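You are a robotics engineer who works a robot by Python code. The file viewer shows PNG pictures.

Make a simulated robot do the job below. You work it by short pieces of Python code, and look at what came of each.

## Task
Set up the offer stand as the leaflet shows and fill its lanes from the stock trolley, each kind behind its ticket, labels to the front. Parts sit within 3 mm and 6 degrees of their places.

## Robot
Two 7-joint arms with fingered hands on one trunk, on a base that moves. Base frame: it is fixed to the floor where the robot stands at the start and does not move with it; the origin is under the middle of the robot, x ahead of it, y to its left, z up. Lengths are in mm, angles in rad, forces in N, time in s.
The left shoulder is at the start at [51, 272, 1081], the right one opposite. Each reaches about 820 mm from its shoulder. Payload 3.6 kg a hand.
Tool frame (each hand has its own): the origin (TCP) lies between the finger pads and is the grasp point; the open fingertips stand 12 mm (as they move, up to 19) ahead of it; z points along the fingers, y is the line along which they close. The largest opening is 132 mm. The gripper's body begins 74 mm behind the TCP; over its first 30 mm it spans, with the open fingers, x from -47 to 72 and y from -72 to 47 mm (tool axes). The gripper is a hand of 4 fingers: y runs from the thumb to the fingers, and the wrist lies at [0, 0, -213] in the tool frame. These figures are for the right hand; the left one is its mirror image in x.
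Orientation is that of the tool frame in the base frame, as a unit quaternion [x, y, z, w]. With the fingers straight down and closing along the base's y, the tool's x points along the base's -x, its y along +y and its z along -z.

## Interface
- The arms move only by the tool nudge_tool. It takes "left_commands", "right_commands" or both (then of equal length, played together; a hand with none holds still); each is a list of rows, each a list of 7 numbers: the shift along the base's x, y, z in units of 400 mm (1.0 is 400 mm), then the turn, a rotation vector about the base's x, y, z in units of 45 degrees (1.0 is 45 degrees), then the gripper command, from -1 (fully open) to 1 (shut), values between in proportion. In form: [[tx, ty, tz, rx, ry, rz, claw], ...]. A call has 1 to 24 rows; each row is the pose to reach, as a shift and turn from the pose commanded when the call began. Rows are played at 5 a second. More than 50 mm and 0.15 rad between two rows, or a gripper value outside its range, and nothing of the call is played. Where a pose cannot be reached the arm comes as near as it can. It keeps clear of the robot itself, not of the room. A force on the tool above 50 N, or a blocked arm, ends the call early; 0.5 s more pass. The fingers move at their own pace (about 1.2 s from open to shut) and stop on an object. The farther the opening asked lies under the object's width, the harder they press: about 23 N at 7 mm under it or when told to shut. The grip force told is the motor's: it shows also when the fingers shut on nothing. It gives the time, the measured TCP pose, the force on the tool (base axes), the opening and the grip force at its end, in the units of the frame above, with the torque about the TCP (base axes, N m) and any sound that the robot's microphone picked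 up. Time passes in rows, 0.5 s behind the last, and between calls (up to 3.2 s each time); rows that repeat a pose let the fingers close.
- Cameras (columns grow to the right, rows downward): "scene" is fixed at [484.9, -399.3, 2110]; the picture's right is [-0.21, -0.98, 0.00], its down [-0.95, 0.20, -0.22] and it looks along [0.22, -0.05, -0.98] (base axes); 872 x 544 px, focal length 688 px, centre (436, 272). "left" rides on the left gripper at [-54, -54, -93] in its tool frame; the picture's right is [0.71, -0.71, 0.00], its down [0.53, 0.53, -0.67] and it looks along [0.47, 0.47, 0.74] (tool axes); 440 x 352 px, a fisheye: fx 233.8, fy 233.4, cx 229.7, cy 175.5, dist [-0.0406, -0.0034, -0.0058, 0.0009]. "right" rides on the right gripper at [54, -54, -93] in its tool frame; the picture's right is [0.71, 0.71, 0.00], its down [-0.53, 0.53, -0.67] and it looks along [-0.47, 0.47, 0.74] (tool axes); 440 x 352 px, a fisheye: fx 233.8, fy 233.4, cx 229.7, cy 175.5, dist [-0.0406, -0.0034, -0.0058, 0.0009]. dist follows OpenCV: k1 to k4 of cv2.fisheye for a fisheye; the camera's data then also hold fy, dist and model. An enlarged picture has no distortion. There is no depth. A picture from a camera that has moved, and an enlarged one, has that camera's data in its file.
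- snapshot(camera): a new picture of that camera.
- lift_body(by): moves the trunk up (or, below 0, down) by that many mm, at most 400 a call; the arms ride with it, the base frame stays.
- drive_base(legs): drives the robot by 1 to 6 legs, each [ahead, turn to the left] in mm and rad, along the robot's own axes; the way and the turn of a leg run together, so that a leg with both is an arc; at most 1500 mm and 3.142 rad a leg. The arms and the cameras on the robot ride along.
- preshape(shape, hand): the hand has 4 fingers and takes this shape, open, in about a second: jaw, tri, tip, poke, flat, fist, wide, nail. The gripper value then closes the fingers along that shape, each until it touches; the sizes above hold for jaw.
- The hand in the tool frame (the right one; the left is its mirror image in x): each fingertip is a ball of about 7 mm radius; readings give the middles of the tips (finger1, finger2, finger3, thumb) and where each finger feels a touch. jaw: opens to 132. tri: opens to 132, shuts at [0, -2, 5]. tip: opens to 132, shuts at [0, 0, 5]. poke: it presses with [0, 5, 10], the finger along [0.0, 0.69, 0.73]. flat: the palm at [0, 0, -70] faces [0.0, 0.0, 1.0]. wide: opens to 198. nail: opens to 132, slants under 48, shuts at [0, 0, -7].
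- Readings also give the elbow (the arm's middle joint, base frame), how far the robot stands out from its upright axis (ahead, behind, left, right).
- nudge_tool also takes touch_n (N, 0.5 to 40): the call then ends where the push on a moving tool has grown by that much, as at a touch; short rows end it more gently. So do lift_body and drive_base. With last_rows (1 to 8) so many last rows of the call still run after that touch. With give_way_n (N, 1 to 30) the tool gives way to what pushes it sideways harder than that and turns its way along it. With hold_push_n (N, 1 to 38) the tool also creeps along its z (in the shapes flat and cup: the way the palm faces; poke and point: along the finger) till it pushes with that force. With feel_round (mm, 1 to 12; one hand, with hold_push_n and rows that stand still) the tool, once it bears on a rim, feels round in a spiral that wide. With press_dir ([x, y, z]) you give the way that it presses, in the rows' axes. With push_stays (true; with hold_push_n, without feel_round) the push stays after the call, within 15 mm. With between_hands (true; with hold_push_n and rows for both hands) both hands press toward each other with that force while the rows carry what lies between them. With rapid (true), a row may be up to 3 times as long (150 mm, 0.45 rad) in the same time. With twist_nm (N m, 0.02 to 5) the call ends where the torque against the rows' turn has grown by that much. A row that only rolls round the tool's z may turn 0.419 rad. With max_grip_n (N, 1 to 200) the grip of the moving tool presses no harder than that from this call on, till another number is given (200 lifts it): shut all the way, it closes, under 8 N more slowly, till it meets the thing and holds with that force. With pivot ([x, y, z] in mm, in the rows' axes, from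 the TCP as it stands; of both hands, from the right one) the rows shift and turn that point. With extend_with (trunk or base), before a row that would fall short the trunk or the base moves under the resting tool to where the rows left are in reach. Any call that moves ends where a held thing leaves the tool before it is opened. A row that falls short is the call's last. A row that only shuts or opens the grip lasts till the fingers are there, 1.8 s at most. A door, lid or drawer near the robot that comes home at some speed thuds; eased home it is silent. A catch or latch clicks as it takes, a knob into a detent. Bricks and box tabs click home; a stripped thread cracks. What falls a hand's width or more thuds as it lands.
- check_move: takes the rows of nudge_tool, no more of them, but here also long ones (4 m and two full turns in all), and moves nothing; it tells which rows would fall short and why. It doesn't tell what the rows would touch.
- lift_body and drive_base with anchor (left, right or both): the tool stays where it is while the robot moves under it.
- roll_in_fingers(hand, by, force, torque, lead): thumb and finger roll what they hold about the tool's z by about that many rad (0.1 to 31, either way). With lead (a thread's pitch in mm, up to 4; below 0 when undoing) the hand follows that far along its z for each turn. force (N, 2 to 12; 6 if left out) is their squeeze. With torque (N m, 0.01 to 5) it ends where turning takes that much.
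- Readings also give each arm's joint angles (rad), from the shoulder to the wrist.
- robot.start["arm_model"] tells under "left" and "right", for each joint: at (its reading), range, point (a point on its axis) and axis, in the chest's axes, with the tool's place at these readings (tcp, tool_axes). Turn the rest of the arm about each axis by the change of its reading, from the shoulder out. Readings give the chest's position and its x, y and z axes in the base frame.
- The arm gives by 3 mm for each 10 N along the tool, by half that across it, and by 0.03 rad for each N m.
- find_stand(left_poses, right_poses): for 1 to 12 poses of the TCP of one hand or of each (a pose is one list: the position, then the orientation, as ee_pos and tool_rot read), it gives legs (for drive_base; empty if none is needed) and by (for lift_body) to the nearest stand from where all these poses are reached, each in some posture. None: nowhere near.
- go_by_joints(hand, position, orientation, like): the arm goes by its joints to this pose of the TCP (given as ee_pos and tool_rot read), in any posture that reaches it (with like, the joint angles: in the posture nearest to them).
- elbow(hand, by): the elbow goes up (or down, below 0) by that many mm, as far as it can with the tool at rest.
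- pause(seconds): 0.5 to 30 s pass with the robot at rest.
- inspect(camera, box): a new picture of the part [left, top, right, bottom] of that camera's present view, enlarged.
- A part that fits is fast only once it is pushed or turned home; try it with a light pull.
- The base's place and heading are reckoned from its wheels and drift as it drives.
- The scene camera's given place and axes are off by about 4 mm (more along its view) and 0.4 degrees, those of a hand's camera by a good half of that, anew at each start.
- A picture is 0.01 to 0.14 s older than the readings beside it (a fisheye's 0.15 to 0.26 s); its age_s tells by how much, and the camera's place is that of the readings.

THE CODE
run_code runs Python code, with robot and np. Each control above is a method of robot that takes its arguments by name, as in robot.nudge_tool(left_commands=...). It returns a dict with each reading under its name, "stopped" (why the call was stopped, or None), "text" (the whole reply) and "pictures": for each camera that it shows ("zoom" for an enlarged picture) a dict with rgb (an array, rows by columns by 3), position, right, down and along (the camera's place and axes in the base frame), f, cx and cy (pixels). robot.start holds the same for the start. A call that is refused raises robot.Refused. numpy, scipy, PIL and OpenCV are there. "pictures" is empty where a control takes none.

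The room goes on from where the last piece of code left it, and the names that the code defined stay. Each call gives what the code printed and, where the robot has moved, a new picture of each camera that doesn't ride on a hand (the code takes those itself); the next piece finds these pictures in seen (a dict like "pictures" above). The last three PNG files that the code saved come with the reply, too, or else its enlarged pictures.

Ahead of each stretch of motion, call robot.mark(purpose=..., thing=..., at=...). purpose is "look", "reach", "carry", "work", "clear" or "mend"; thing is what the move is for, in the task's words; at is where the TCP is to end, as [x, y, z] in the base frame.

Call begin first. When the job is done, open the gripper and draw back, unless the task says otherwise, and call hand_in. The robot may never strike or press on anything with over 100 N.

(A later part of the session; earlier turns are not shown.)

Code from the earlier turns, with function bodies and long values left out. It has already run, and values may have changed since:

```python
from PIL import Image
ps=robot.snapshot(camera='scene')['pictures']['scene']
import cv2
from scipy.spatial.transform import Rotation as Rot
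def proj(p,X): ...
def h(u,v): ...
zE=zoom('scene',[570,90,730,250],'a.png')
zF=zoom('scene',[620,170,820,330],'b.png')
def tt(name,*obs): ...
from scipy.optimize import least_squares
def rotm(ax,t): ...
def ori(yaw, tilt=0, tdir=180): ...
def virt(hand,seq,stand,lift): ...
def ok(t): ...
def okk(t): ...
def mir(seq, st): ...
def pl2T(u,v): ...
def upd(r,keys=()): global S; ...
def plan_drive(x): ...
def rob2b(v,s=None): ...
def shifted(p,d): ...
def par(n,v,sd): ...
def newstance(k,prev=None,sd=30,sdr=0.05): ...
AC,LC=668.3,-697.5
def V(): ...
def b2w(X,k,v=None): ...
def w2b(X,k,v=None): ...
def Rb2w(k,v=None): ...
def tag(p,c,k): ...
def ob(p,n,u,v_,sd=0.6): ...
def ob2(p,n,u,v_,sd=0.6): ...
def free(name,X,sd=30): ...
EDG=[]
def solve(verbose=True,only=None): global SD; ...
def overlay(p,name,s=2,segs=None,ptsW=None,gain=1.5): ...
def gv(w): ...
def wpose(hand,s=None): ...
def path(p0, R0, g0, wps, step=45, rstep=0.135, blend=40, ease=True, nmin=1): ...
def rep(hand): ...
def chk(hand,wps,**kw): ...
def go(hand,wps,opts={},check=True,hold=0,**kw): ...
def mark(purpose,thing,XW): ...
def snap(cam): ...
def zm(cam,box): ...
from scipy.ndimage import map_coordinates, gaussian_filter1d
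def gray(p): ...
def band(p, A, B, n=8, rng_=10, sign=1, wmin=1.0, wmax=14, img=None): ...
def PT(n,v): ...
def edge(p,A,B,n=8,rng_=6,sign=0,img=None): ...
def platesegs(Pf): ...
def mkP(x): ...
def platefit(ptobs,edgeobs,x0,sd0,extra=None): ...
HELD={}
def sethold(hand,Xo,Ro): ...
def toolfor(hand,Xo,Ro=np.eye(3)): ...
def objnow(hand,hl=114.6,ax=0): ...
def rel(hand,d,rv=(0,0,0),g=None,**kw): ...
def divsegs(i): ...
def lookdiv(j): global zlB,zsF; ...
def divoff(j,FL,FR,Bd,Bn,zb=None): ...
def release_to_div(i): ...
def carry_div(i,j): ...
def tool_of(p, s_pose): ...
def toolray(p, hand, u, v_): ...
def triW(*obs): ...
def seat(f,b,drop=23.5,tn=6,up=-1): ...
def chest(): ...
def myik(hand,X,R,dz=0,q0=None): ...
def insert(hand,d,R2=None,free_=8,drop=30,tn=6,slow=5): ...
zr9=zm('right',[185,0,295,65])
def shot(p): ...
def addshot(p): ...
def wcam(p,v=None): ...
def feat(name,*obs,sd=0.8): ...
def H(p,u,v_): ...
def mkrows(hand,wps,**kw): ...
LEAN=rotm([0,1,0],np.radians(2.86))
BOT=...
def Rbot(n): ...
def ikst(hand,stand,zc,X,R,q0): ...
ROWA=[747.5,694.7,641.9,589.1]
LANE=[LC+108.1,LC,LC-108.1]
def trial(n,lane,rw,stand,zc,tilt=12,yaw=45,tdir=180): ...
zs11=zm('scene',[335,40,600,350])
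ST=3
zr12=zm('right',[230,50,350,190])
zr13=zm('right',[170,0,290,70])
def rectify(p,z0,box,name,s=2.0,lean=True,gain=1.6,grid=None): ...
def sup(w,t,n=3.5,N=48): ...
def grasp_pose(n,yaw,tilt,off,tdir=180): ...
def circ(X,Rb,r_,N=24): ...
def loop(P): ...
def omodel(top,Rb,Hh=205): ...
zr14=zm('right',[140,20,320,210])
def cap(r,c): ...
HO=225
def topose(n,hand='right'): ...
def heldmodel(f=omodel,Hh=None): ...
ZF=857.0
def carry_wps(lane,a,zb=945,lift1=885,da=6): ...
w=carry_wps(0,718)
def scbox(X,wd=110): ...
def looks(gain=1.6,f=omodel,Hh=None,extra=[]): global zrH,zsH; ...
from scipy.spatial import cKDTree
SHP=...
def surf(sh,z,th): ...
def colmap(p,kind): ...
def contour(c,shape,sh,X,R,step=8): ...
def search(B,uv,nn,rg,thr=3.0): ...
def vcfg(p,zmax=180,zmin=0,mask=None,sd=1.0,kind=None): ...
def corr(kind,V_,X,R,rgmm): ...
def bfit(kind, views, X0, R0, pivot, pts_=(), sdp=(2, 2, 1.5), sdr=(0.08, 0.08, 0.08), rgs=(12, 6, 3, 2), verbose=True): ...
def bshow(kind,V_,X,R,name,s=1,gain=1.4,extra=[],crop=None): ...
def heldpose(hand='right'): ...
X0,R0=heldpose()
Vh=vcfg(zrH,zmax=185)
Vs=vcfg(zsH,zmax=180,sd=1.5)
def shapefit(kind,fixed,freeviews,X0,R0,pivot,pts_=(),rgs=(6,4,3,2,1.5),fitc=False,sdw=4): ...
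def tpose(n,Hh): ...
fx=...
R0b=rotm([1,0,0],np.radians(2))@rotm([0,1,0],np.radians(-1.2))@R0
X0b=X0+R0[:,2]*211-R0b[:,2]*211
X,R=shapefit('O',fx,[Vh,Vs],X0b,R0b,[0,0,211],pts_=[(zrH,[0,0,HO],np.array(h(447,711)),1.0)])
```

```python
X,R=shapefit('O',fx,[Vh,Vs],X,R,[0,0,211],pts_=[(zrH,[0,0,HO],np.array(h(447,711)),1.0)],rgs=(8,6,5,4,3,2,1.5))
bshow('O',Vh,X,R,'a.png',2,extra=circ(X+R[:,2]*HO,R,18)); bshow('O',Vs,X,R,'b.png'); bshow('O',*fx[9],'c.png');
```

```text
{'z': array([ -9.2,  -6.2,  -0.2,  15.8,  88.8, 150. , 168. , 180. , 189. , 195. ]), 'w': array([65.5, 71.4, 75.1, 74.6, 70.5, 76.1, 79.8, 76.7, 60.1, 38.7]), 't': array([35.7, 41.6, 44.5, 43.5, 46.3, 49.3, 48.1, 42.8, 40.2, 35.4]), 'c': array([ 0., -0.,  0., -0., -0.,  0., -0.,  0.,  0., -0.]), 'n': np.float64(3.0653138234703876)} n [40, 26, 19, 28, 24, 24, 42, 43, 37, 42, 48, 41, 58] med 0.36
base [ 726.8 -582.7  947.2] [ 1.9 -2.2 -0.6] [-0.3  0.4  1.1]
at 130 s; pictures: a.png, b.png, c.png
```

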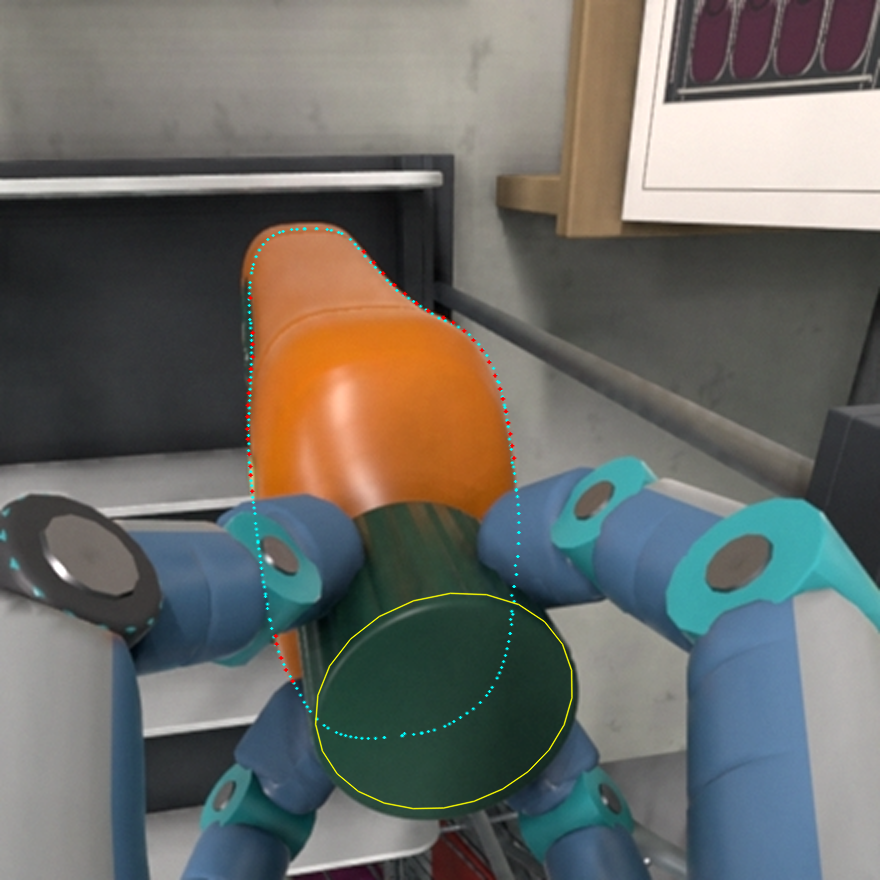

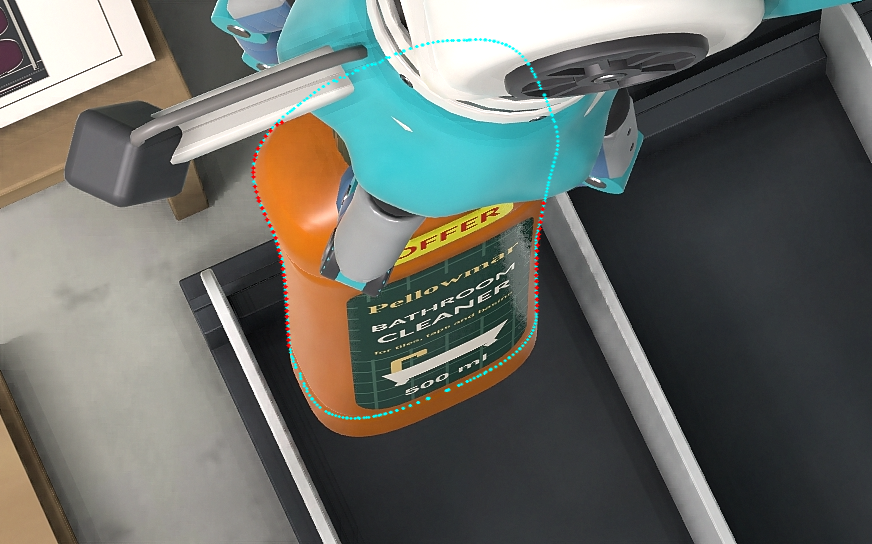

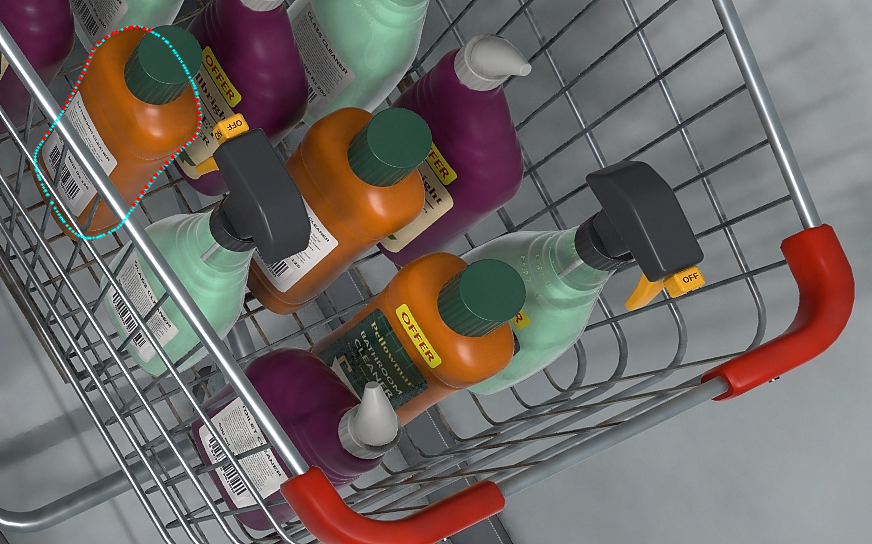

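```python
LAB={'O':(8,160,0.85)}
def corr(kind,V_,X,R,rgmm):
    sh=SHP[kind]; p=V_['p']; c=V_['c']
    z,th,uv,nn=contour(c,p['rgb'].shape,sh,X,R,step=V_.get('step',6))
    pxmm=c['f']/max(((X+R[:,2]*80-c['position'])@c['along']),50)
    e,ok_=search(V_['B'],uv,nn,max(3,rgmm*pxmm)); ok_&=(z<=V_['zmax'])&(z>=V_['zmin'])
    if kind in LAB:
        z0,z1,f=LAB[kind]; ok_&=~((z>z0)&(z<z1)&(np.abs(np.sin(th))**(2/sh['n'])<f))
    if V_['mask'] is not None: ok_&=V_['mask'](e,z,nn)
    return z[ok_],th[ok_],e[ok_],nn[ok_]
for V_ in [Vh,Vs]+[f[0] for f in fx]: V_['zmin']=-50
X,R=shapefit('O',fx,[Vh,Vs],X,R,[0,0,211],pts_=[(zrH,[0,0,HO],np.array(h(447,711)),1.0)],rgs=(8,6,5,4,3,2,1.5))
bshow('O',Vh,X,R,'a.png',2,extra=circ(X+R[:,2]*HO,R,18)); bshow('O',Vs,X,R,'b.png'); bshow('O',*fx[9],'c.png');
```

```text
{'z': array([-18.1, -15.1,  -9.1,   6.9,  87.5, 150. , 168. , 180. , 189. , 195. ]), 'w': array([65.3, 71.1, 73.8, 74.3, 69.5, 75.3, 79.5, 76.8, 59.8, 38.4]), 't': array([36.8, 43. , 45.5, 45.6, 48.6, 50.7, 48.2, 42.4, 40.1, 35.2]), 'c': array([ 0.,  0.,  0., -0., -0.,  0., -0.,  0.,  0., -0.]), 'n': np.float64(3.119576872461313)} n [20, 26, 22, 17, 32, 26, 61, 54, 51, 61, 48, 37, 112] med 0.35
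base [ 724.3 -581.5  947. ] [ 2.3 -1.4 -0.4] [ 0.5 -0.1 -0.2]
at 130 s; pictures: a.png, b.png, c.png
```

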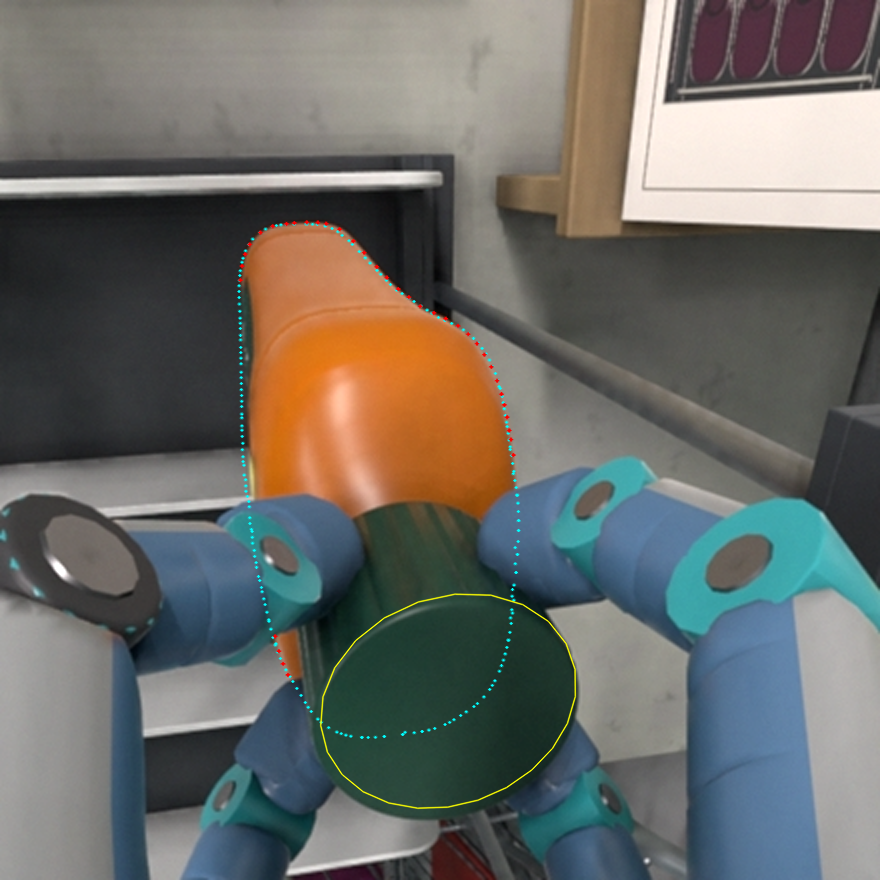

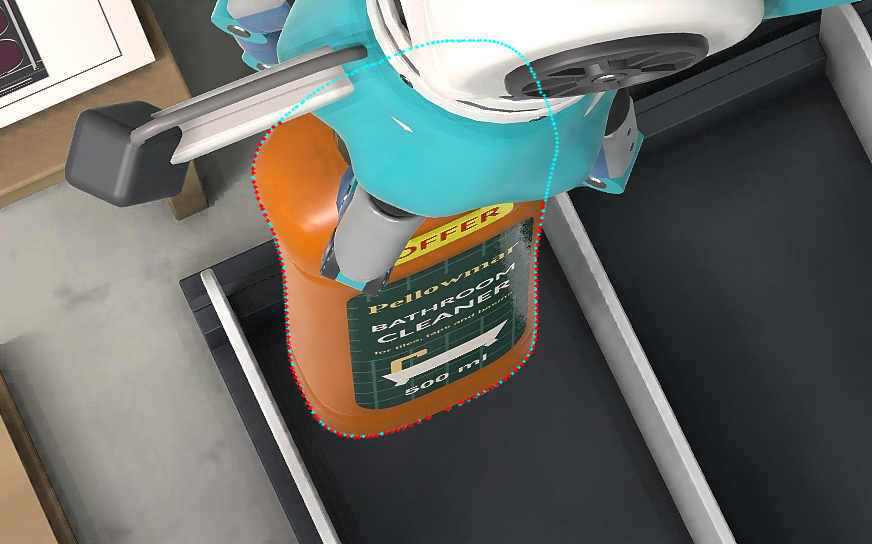

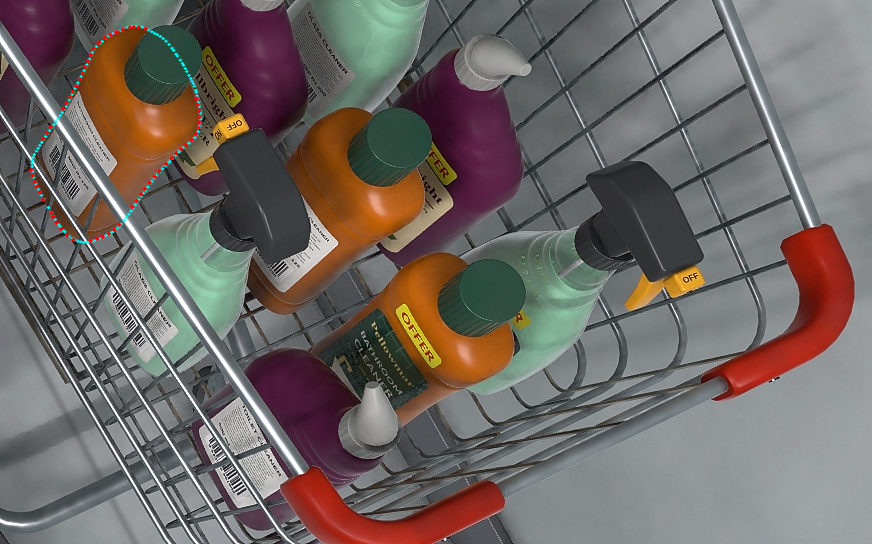

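```python
dz=-SHP['O']['z'][0]; SHP['O']['z']=SHP['O']['z']+dz; HO=225+dz; LAB['O']=(20,178,0.85); Xb=X-R[:,2]*dz; print(HO,Xb)
sethold('right',Xb,R)
def omodel(top,Rb,Hh=None): return circ(top,Rb,18)
r=go('right',[toolfor('right',[728,LANE[0],905]),toolfor('right',[ROWA[0]-5,LANE[0],ZF+20])],step=16,blend=20)
def measure(kind,Hh,piv,zmax,show=True,hbox=[150,20,320,220],rgs=(8,5,3,2),useS=True,useH=True,maskS=None,maskH=None,pts_=None,sdp=(2,2,1.0)):
    global zrH,zsH,Vh,Vs
    X0,R0=heldpose(); print('pred',X0,np.round(Rot.from_matrix(R0).as_euler('xyz',degrees=True),1))
    zrH=zm('right',hbox); zsH=zm('scene',scbox(X0+[0,0,70],150))
    Vh=vcfg(zrH,zmax=zmax,mask=maskH); Vs=vcfg(zsH,zmax=zmax,sd=1.5,mask=maskS)
    X,R=bfit(kind,[Vh]*useH+[Vs]*useS,X0,R0,piv,rgs=rgs,sdp=sdp)
    if show: bshow(kind,Vh,X,R,'a.png',2); bshow(kind,Vs,X,R,'b.png')
    return X,R
X,R=measure('O',HO,[0,0,HO-14],203)
```

```text
243.06344350145528 [ 724.7 -580.8  928.9]
right W [ 739.6 -590.8 1108.3] yaw -135.05 zaxis [ 194.  103. -976.] F [ 0.1 -0.  -5.7] M [  0.  41. -10.] w 33.5 gf 22.9 t 131.2
   right_touch: [[18.5, -0.2, 4.6], [0.6, 19.6, 3.8], [-18.4, 0.0, 5.1], [-1.1, -16.6, 3.1]]
pred [ 743.  -587.2  876.7] [ 0.4 -0.3 -0.1]
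base [ 744.8 -588.9  878.2] rpy [0.3, -0.7, 0.4] grip shift [ 0.2 -1.2  1.6] n [40, 110] med res 0.22
at 131 s; pictures: scene, a.png, b.png
```

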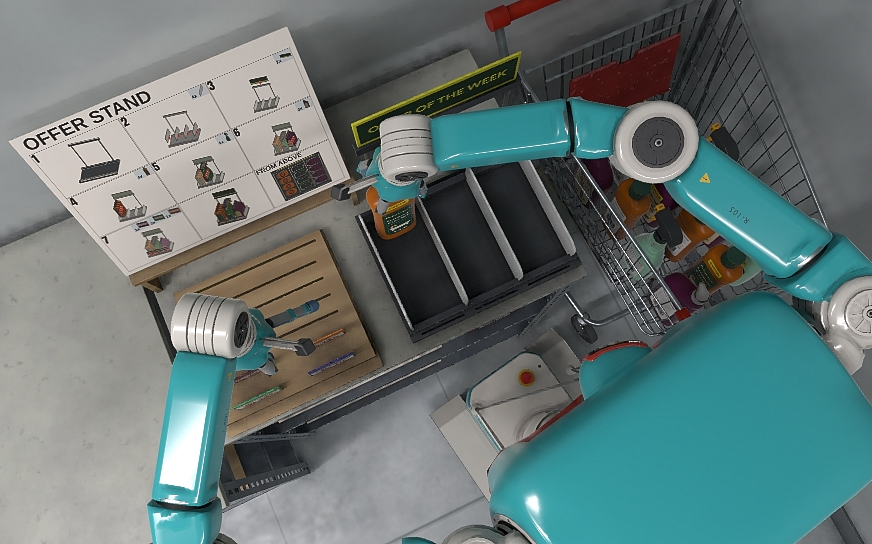

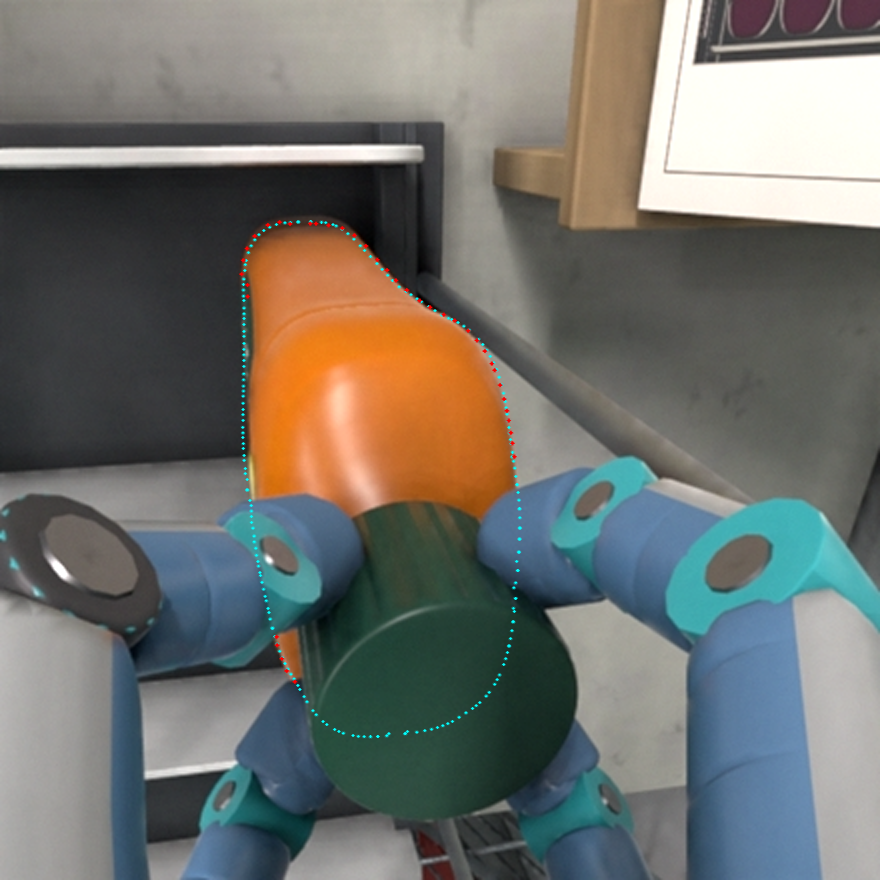

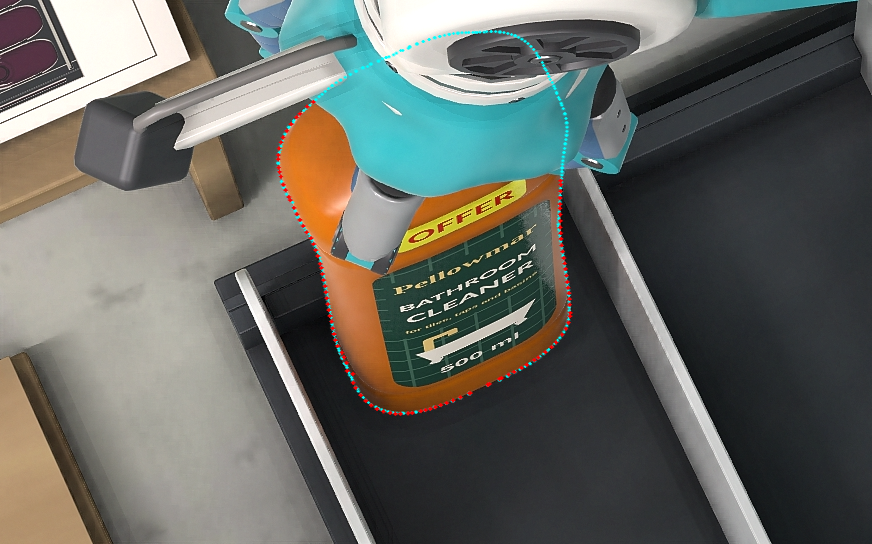

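```python
def setdown(X,R,tgt,zlow=-12,tn=5):
    sethold('right',X,R)
    r=go('right',[toolfor('right',[tgt[0],tgt[1],min(X[2]-2,ZF+10)]),toolfor('right',[tgt[0],tgt[1],ZF+zlow])],step=4.5,ease=False,blend=0,opts=dict(touch_n=tn))
    X,R=heldpose(); print('held base now',X); return r
r=setdown(X,R,[747.6,LANE[0]])
X,R=measure('O',HO,[0,0,HO-14],203,rgs=(4,3,2))
```

```text
STOPPED: stopped in row 8 (right hand): the force on the tool changed by as much as was asked; the commanded pose now lies on the row's line, as far along as the tool got
right W [ 744.8 -591.2 1083.3] yaw -135.32 zaxis [ 182.   95. -979.] F [ 0.5 -0.5 -2.8] M [17. 27.  0.] w 33.5 gf 22.3 t 133.5
   right_touch: [[19.5, -0.5, 4.1], [-1.0, 18.8, 4.3], [-18.2, -0.2, 4.6], [-0.5, -16.7, 3.8]]
held base now [ 747.1 -590.9  853.2]
pred [ 747.1 -590.9  853.2] [-0.2  0.   0.1]
base [ 748.  -589.6  852.5] rpy [-0.1, 0.2, -0.2] grip shift [ 1.5  1.  -0.7] n [34, 103] med res 0.26
at 133 s; pictures: scene, a.png, b.png
```

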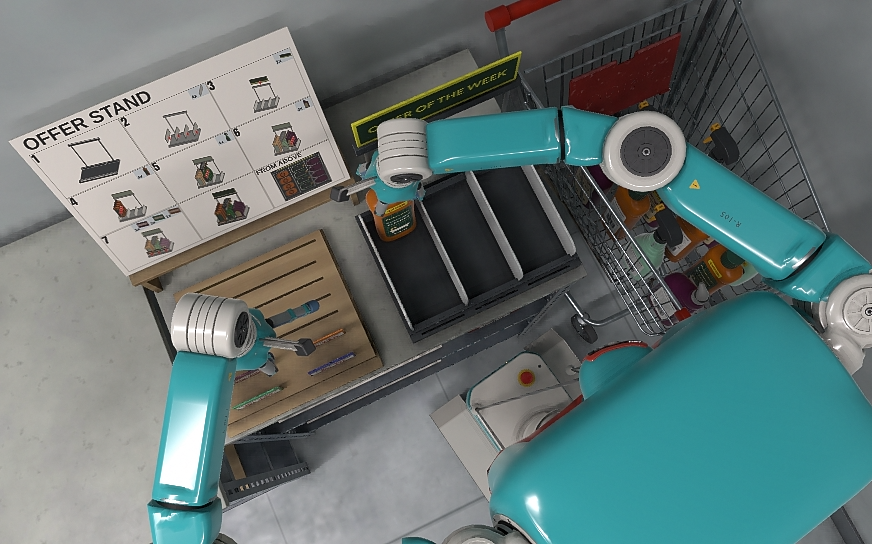

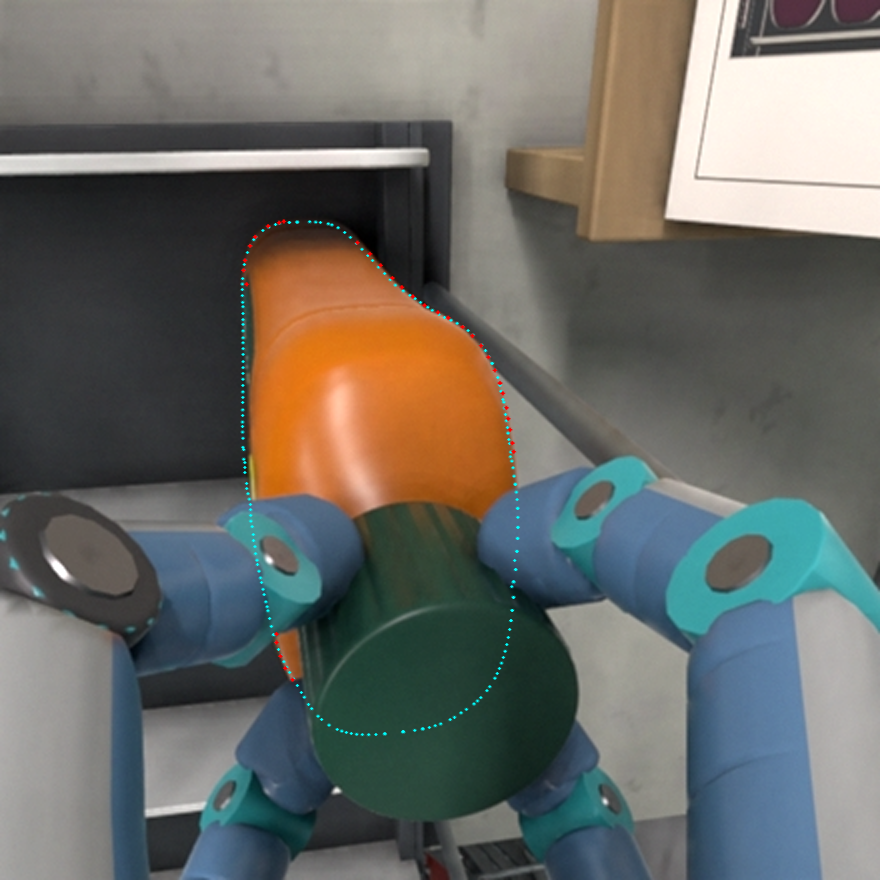

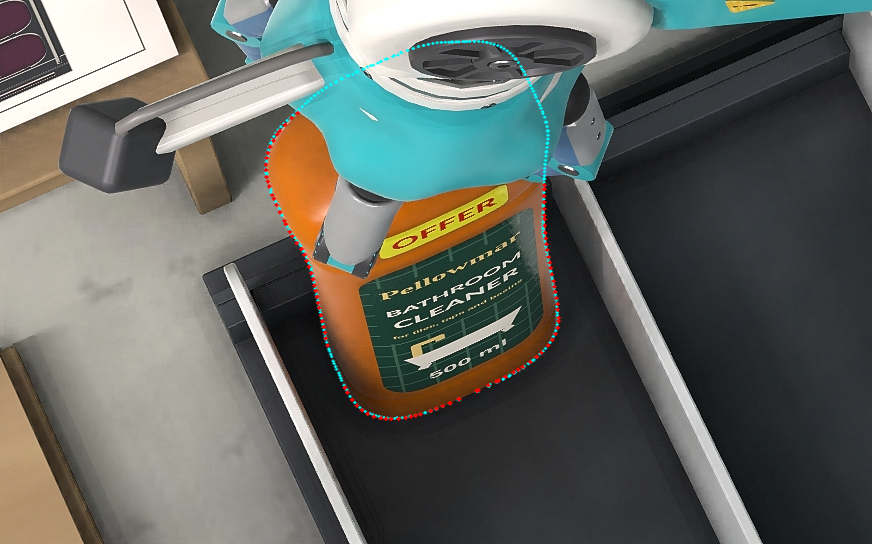

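```python
ZFO=853.0
def testcycle(n,lane,rw,tilt,td,Hh,off):
    yaw=225 if BOT[n][2]==1 else 45
    Xg,Rg,up=grasp_pose(n,yaw,tilt,off,td); Rs=ori(yaw,tilt,td); p,R=wpose('right')
    zt=ZFO+Hh-10; am=ROWA[rw]-14; l=LANE[lane]+off[1]
    seq=[(p+[-20,-10,70],R),([650,-900,1180],Rot.from_rotvec(0.5*Rot.from_matrix(Rg@R.T).as_rotvec()).as_matrix()@R),(Xg+up*150,Rg),(Xg,Rg),(Xg+up*290,Rg),(Xg+up*370+[0,30,0],Rg),([am,l+5,zt+95],Rs),([am,l+5,zt+15],Rs),([ROWA[rw]+3,l+5,zt],Rs)]
    p0,R0=wpose('right'); B=Rb2w(ST).T; rows=[]; prev=np.zeros(3)
    for x,R_ in seq:
        rv=Rot.from_matrix(R_@R0.T).as_rotvec(); nn=np.linalg.norm(rv); alt=rv*(nn-2*np.pi)/max(nn,1e-9)
        if np.linalg.norm(alt-prev)<np.linalg.norm(rv-prev): rv=alt
        prev=rv; rows.append(list(B@(np.array(x)-p0)/400)+list(B@rv/(np.pi/4))+[0])
    print(n,tilt,td,robot.check_move(right_commands=[[float(c) for c in r_] for r_ in rows])['text'].split('\n')[0][:170])
for n,rw in (('O3',1),('O2',2),('O1',3)):
    for tilt,td in ((0,270),(6,270),(10,270)): testcycle(n,0,rw,tilt,td,HO,[0,0,-14])
```

```text
O3 0 270 right hand would fall short: row 7, 9 (row 7: the arm would meet the robot's body; short by 8.0 mm and 0.035 rad; no clear posture reaches the last pose from here; it doe
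O3 6 270 every row is in reach
O3 10 270 every row is in reach
O2 0 270 every row is in reach
O2 6 270 every row is in reach
O2 10 270 every row is in reach
O1 0 270 right hand would fall short: row 3, 4, 5, 6, 7, 8, 9 (row 3: joint 4, 6 at its end (1 is at the shoulder); short by 182.0 mm and 0.367 rad; another posture of the arm rea
O1 6 270 right hand would fall short: row 3, 4, 5, 6, 7 (row 3: joint 3, 4 at its end (1 is at the shoulder); short by 220.0 mm and 0.454 rad; another posture of the arm reaches t
O1 10 270 right hand would fall short: row 3, 4, 5, 6, 7 (row 3: joint 4 at its end (1 is at the shoulder); short by 249.0 mm and 0.506 rad; another posture of the arm reaches the
at 133 s; pictures: scene
```

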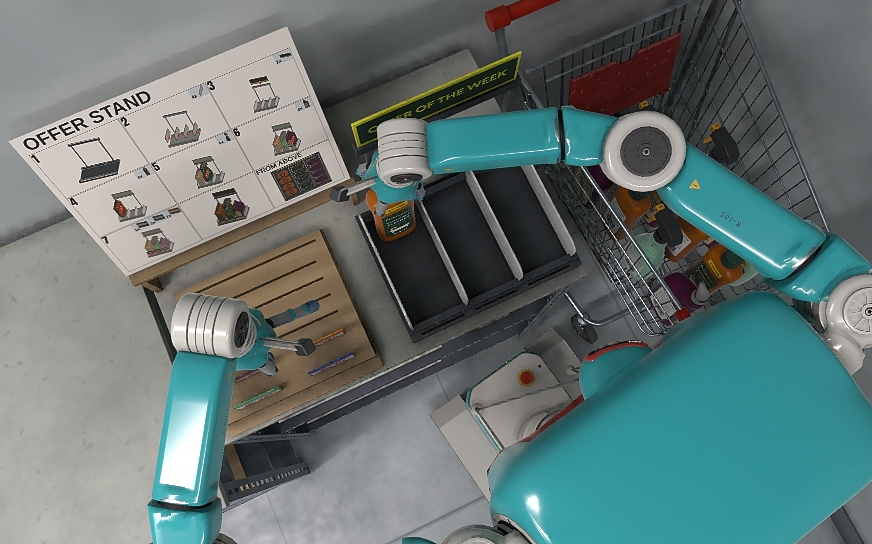

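```python
def touching(r,hand='right'):
    return [i for i,t in enumerate(r.get(hand+'_touch',[])) if isinstance(t,(list,tuple,np.ndarray))]
def release(thing,w=54):
    p,R=wpose('right'); mark('clear',thing,p+[-20,0,60])
    r=go('right',[(p+[0,0,-0.7],R,gv(w))],hold=2,nmin=1,ease=False)
    assert not touching(r),r['right_touch']
def tohover(n,Xg,Rg,up,thing,w=58,hov=50,back=(-14,-4,40)):
    p,R=wpose('right'); mark('reach',thing,Xg)
    wp=[(p+np.array(back),R),(p+np.array(back)+[-12,-40,35],R),(Xg+up*200+[0,25,0],Rg,gv(w)),(Xg+up*hov,Rg,gv(w))]
    return go('right',wp,step=47,rstep=0.14,blend=50)
release('orange bottle')
Xg,Rg,up=grasp_pose('O3',45,7,[0,0,-15],270)
r=tohover('O3',Xg,Rg,up,'orange bottle')
pr7=snap('right'); overlay(pr7,'a.png',segs=omodel(cap(2,0),Rbot('O3')),gain=1.6)
def standcheck(kind,items,box=[340,130,600,345],name='b.png',Hh=None,zf=None,zmax=203,rgs=(5,3,2)):
    global zsC
    zsC=zm('scene',box); out=[]; im=None
    for a,l in items:
        V_=vcfg(zsC,zmax=zmax,sd=1.5); X,R=bfit(kind,[V_],np.array([a,l,zf]),np.eye(3),[0,0,0],sdp=(5,5,0.3),sdr=(0.001,0.001,0.08),rgs=rgs); out.append((X,R))
    bshow(kind,V_,X,R,name,extra=circ(X+[0,0,Hh],R,18) if Hh else []); return out
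standcheck('O',[(747.6,LANE[0])],box=scbox([720,LANE[0],950],150),Hh=HO,zf=ZFO);
```

```text
right W [ 744.8 -590.3 1084.3] yaw -135.33 zaxis [ 184.   96. -978.] F [ 0.1 -0.3 -0.5] M [-41.   0. -30.] w 53.3 gf 0.0 t 135.0
   left_mean force: [-0.22, 0.03, 0.53]
   right_mean force: [0.36, -0.26, 0.02]
right W [  630.9 -1060.3   865.9] yaw 135.77 zaxis [-175.   -2. -985.] F [ 0.6 -0.9 -0.1] M [-12.  34. -20.] w 55.9 gf 0.0 t 139.1
base [ 747.8 -589.4  853.1] rpy [-0.0, 0.3, -0.1] grip shift [ 0.2 -0.   0.1] n [124] med res 0.26
at 139 s; pictures: scene, a.png, b.png
```

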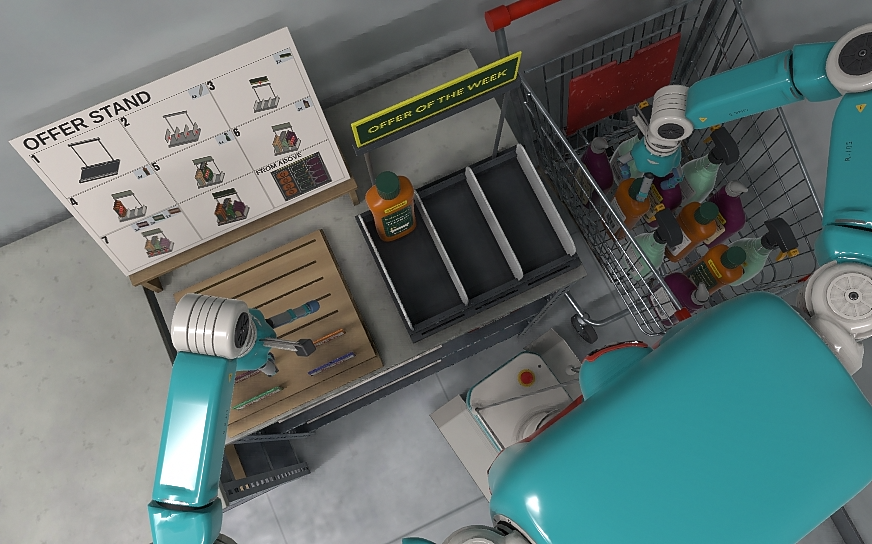

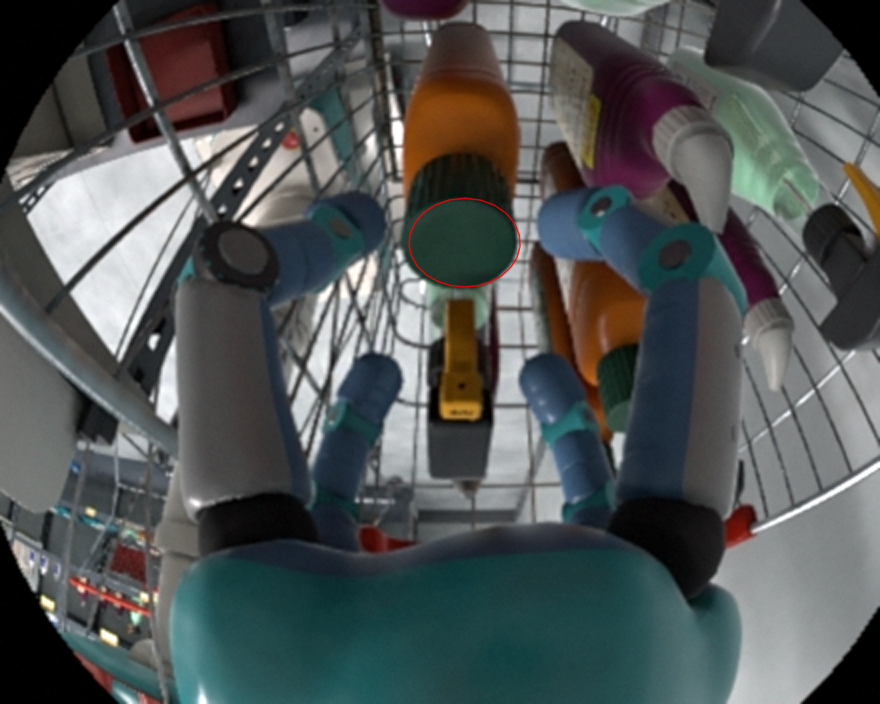

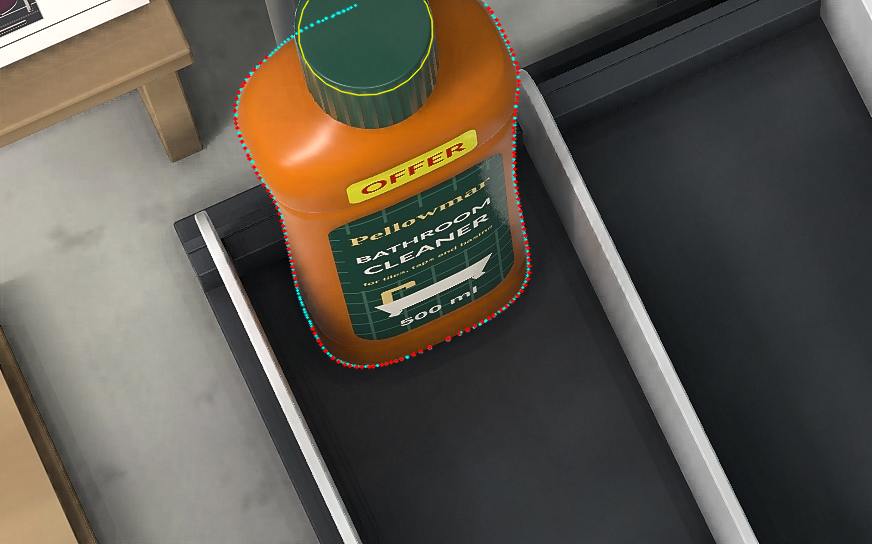

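```python
def grip(n,Xg,Rg,up,Hh,piv_off=(0,0,0),opts={},g=1,hold=3):
    r=go('right',[(Xg,Rg)],step=16)
    assert not touching(r),r['right_touch']
    r=rel('right',[0,0,0],g=g,hold=hold,ease=False,opts=opts)
    assert len(touching(r))==4,r.get('right_touch')
    return r
def carry(lane,rw,front,zb,zf,thing,ztr=950,lift1=890,da=5,dl=0,split=True):
    p,R=wpose('right'); X,Ro=heldpose(); u=LEAN[:,2]; a=ROWA[rw]-front; l=LANE[lane]+dl
    mark('carry',thing,toolfor('right',[ROWA[rw],l,zf])[0])
    A1=X+u*((lift1-X[2])/u[2])+[da,0,0]; A2=X+u*((ztr+8-X[2])/u[2])+[da,30,0]
    w=[toolfor('right',A1,Ro),toolfor('right',A2,Ro),toolfor('right',[a-4,l,ztr]),toolfor('right',[a,l,zf+zb])]
    if len(mkrows('right',w,step=47,rstep=0.14,blend=30))<=24: return go('right',w,step=47,rstep=0.14,blend=30)
    go('right',w[:-1],step=47,rstep=0.14,blend=40); return go('right',w[-1:],step=25)
r=grip('O3',Xg,Rg,up,HO)
sethold('right',*tpose('O3',HO))
r=carry(0,1,20,20,ZFO,'orange bottle')
X,R=measure('O',HO,[0,0,HO-14],203,rgs=(10,6,3,2))
```

```text
right W [  627.6 -1062.7   816.8] yaw 135.15 zaxis [-167.   -3. -986.] F [-0.3 -0.4  0.3] M [-19.   5. -10.] w 55.9 gf 0.0 t 140.5
right W [  629.  -1061.8   816.4] yaw 135.15 zaxis [-167.   -3. -986.] F [0.3 1.2 0.6] M [ 12. -34. -30.] w 31.5 gf 16.3 t 142.1
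   left_mean force: [-0.14, 0.02, -0.09]
   right_mean force: [-0.04, 0.27, 0.0]
   right_touch: [[16.9, -0.3, 5.5], [1.3, 19.8, 5.0], [-19.6, -0.7, 5.0], [0.7, -17.7, 5.0]]
right W [ 673.4 -591.  1104.7] yaw 45.10 zaxis [  -1.  118. -993.] F [-0.5  0.2 -4.9] M [19. -5.  0.] w 30.4 gf 23.0 t 147.0
   right_touch: [[16.1, 0.2, 4.4], [-0.8, 17.5, 5.8], [-19.0, -0.5, 5.0], [-0.1, -18.2, 5.5]]
pred [ 674.6 -589.3  872.2] [-0.  -0.1  0.2]
base [ 669.8 -586.3  875.3] rpy [0.7, 1.6, -0.6] grip shift [ 1.8 -0.   3. ] n [22, 99] med res 0.31
at 147 s; pictures: scene, a.png, b.png
```

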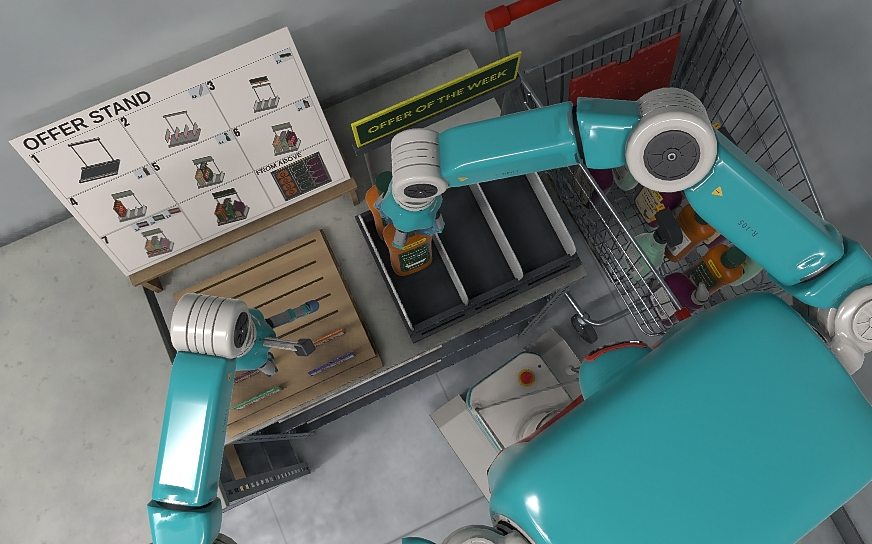

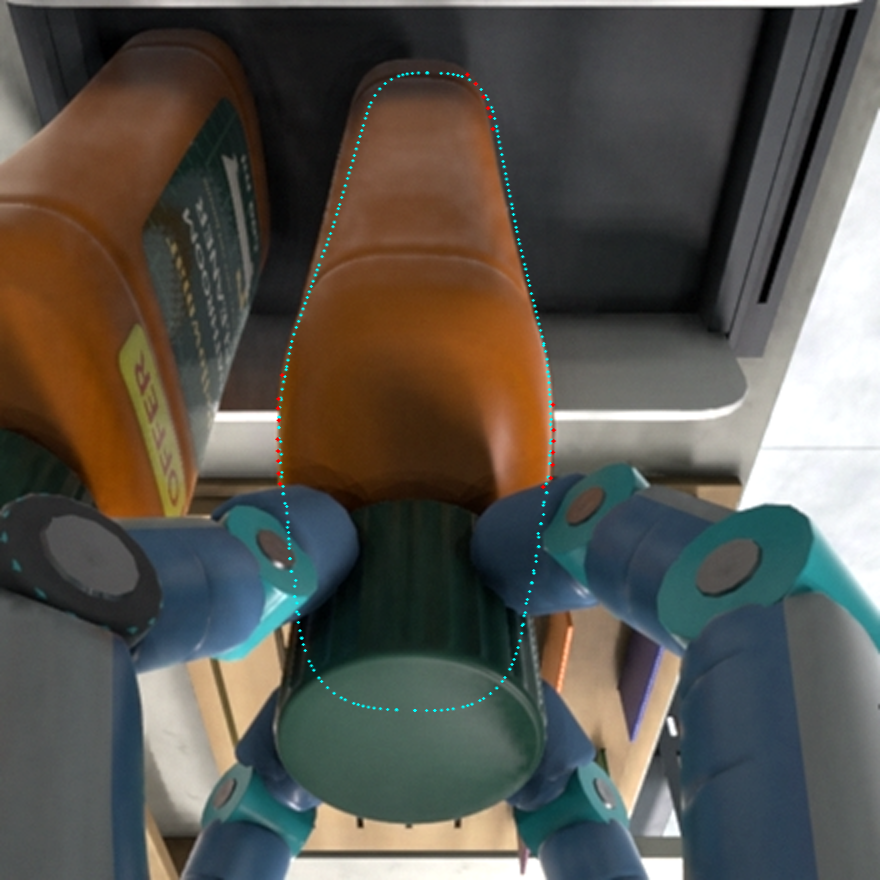

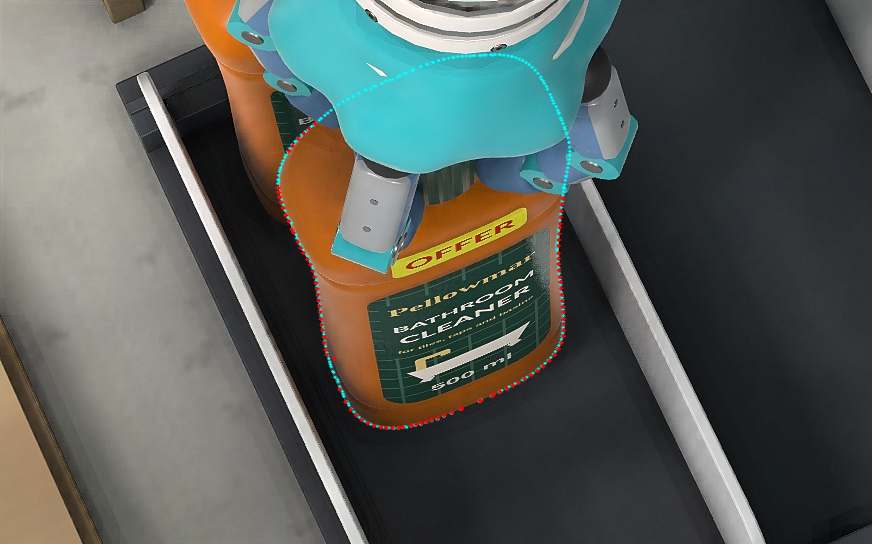

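```python
def colmap(p,kind):
    rgb=cv2.GaussianBlur(np.asarray(p['rgb']).astype(np.float32),(0,0),0.9); r,g,b=rgb[...,0],rgb[...,1],rgb[...,2]; s=r+g+b+15
    if kind=='O': return np.clip((r-0.5*g-0.5*b)/s*350,0,45)
    if kind=='P': return np.clip((0.5*(r+b)-g)/s*450,0,45)
    if kind=='G': return np.clip(g-25,0,70)*0.6
X0,R0=heldpose()
X,R=bfit('O',[Vh,Vs],X0,R0,[0,0,HO-14],rgs=(10,6,3,2),sdp=(2,2,0.7))
bshow('O',Vh,X,R,'a.png',2)
V_=vcfg(zsC,zmax=203,sd=1.5); bfit('O',[V_],np.array([747.6,LANE[0],ZFO]),np.eye(3),[0,0,0],sdp=(5,5,0.3),sdr=(0.001,0.001,0.08),rgs=(4,3,2));
V_=vcfg(zrH,zmax=203); bfit('O',[V_],np.array([747.6,LANE[0],ZFO]),np.eye(3),[0,0,0],sdp=(5,5,0.3),sdr=(0.001,0.001,0.001),rgs=(4,3,2));
```

```text
base [ 669.7 -586.3  873. ] rpy [0.7, 1.7, -1.2] grip shift [2.2 0.2 0.7] n [26, 99] med res 0.65
base [ 747.1 -589.3  853.3] rpy [-0.0, 0.5, -0.6] grip shift [-0.5  0.1  0.3] n [132] med res 0.46
base [ 748.1 -593.6  853. ] rpy [-0.0, -0.0, 0.0] grip shift [ 0.5 -4.2  0. ] n [35] med res 0.23
at 147 s; pictures: a.png
```

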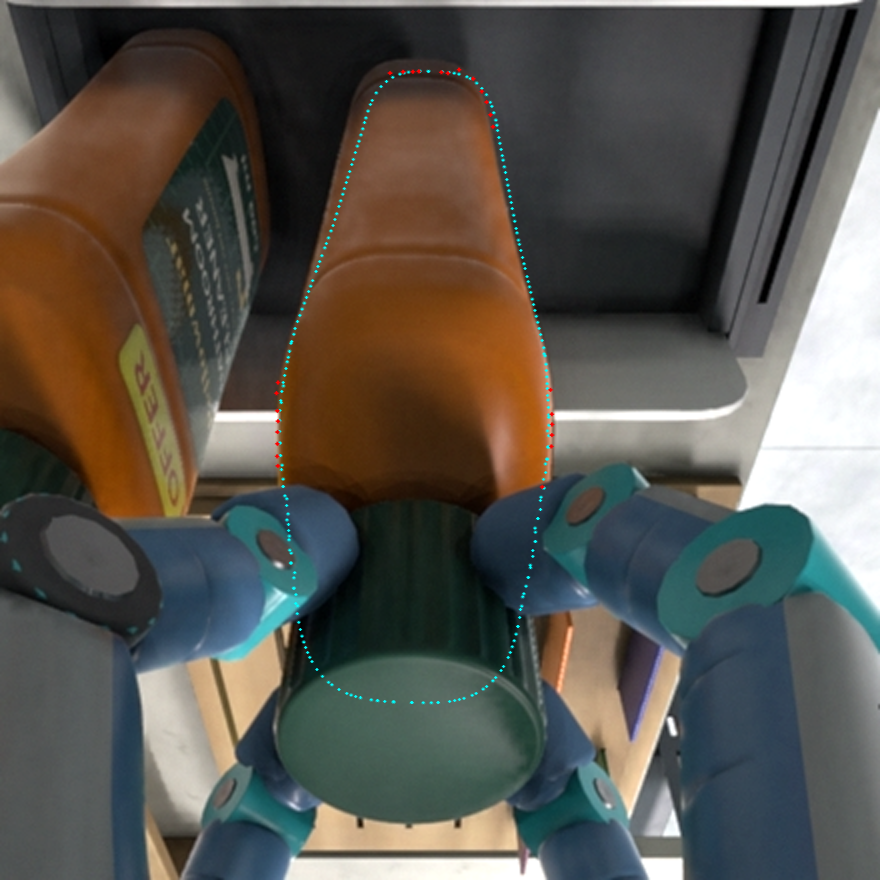

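```python
_PT1=PT
def PT(n,v):
    if n[0]=='sd': return np.array([AC+n[2],LC+(1.5-n[1])*v['P']+v[f'sdl{n[1]}'],v['zsd']])
    return _PT1(n,v)
par('zsd',926.3,1.0)
for i in range(4): par(f'sdl{i}',0,1.0)
v=V()
for i in range(4):
    b=band(zs11,PT(('sd',i,-80),v)+[0,0,0],PT(('sd',i,80),v),n=5,rng_=5,wmin=2,wmax=5) if i==0 else None
    if b is not None: print(b); EDG.append((zs11,('sd',i,-90),('sd',i,90),b[:,:2],0.7))
for i in range(4):
    b=band(zr12,PT(('sd',i,-30 if i<2 else -80),v),PT(('sd',i,80),v),n=5,rng_=8,wmin=1.5,wmax=5); EDG.append((zr12,('sd',i,-90),('sd',i,90),b[:,:2],0.6))
addshot(zrH); ob2(zrH,('ts',0,1,0),764,302,0.8); ob2(zrH,('ts',0,-1,0),853,12,1.0)
EDG.append((zrH,('sd',0,-90),('sd',0,90),np.array([h(240,414),h(600,413),h(700,414)]),0.7))
addshot(pr7); ob2(pr7,('f','O3'),463,243,0.7); ob2(pr7,('f','G2n'),461,411,0.8)
s=solve(only=('st3','right','sd','zsd'))
X,R=bfit('O',[Vh,Vs],*heldpose(),[0,0,HO-14],rgs=(10,6,3,2),sdp=(2,2,0.7))
sethold('right',X,R)
r=go('right',[toolfor('right',[ROWA[1]-3,LANE[0],ZFO+7])],step=9)
X,R=measure('O',HO,[0,0,HO-14],203,rgs=(5,3,2),sdp=(2,2,0.7))
```

```text
[[322.3 471.6   4.8   9.1]
 [305.6 435.7   4.7   8.7]
 [289.2 400.3   4.7   8.7]
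 [273.1 365.3   4.8  10.3]
 [257.  330.9   4.6   9.5]]
rms 0.49097914721640823
right_t0=-0.2±0.8, right_r0=-0.6±2.0, right_t1=1.8±1.1, right_r1=-1.9±1.9, right_t2=-1.5±1.0, right_r2=-2.2±1.9, st3_x=-15.6±0.8, st3_y=-5.4±0.8, st3_h=-18.2±1.8, zsd=926.2±0.9, sdl0=1.7±0.3, sdl1=-0.2±0.5, sdl2=-0.1±0.5, sdl3=2.4±0.5
base [ 669.3 -586.4  875.8] rpy [0.7, 1.7, -0.3] grip shift [ 1.6 -0.2  3.5] n [29, 98] med res 0.64
right W [ 688.4 -590.8 1090.2] yaw 45.62 zaxis [  26.  107. -994.] F [-0.4  0.8 -6. ] M [-17.  56. -10.] w 30.4 gf 22.4 t 148.3
   right_touch: [[17.2, 0.4, 5.1], [-0.1, 18.1, 5.0], [-18.8, 0.5, 5.0], [-0.4, -18.2, 5.3]]
pred [ 690.4 -589.   861.2] [0.1 0.1 0.1]
base [ 691.1 -588.3  861.8] rpy [0.4, -0.2, -0.9] grip shift [-0.5 -0.7  0.6] n [26, 84] med res 0.30
at 148 s; pictures: scene, a.png, b.png
```

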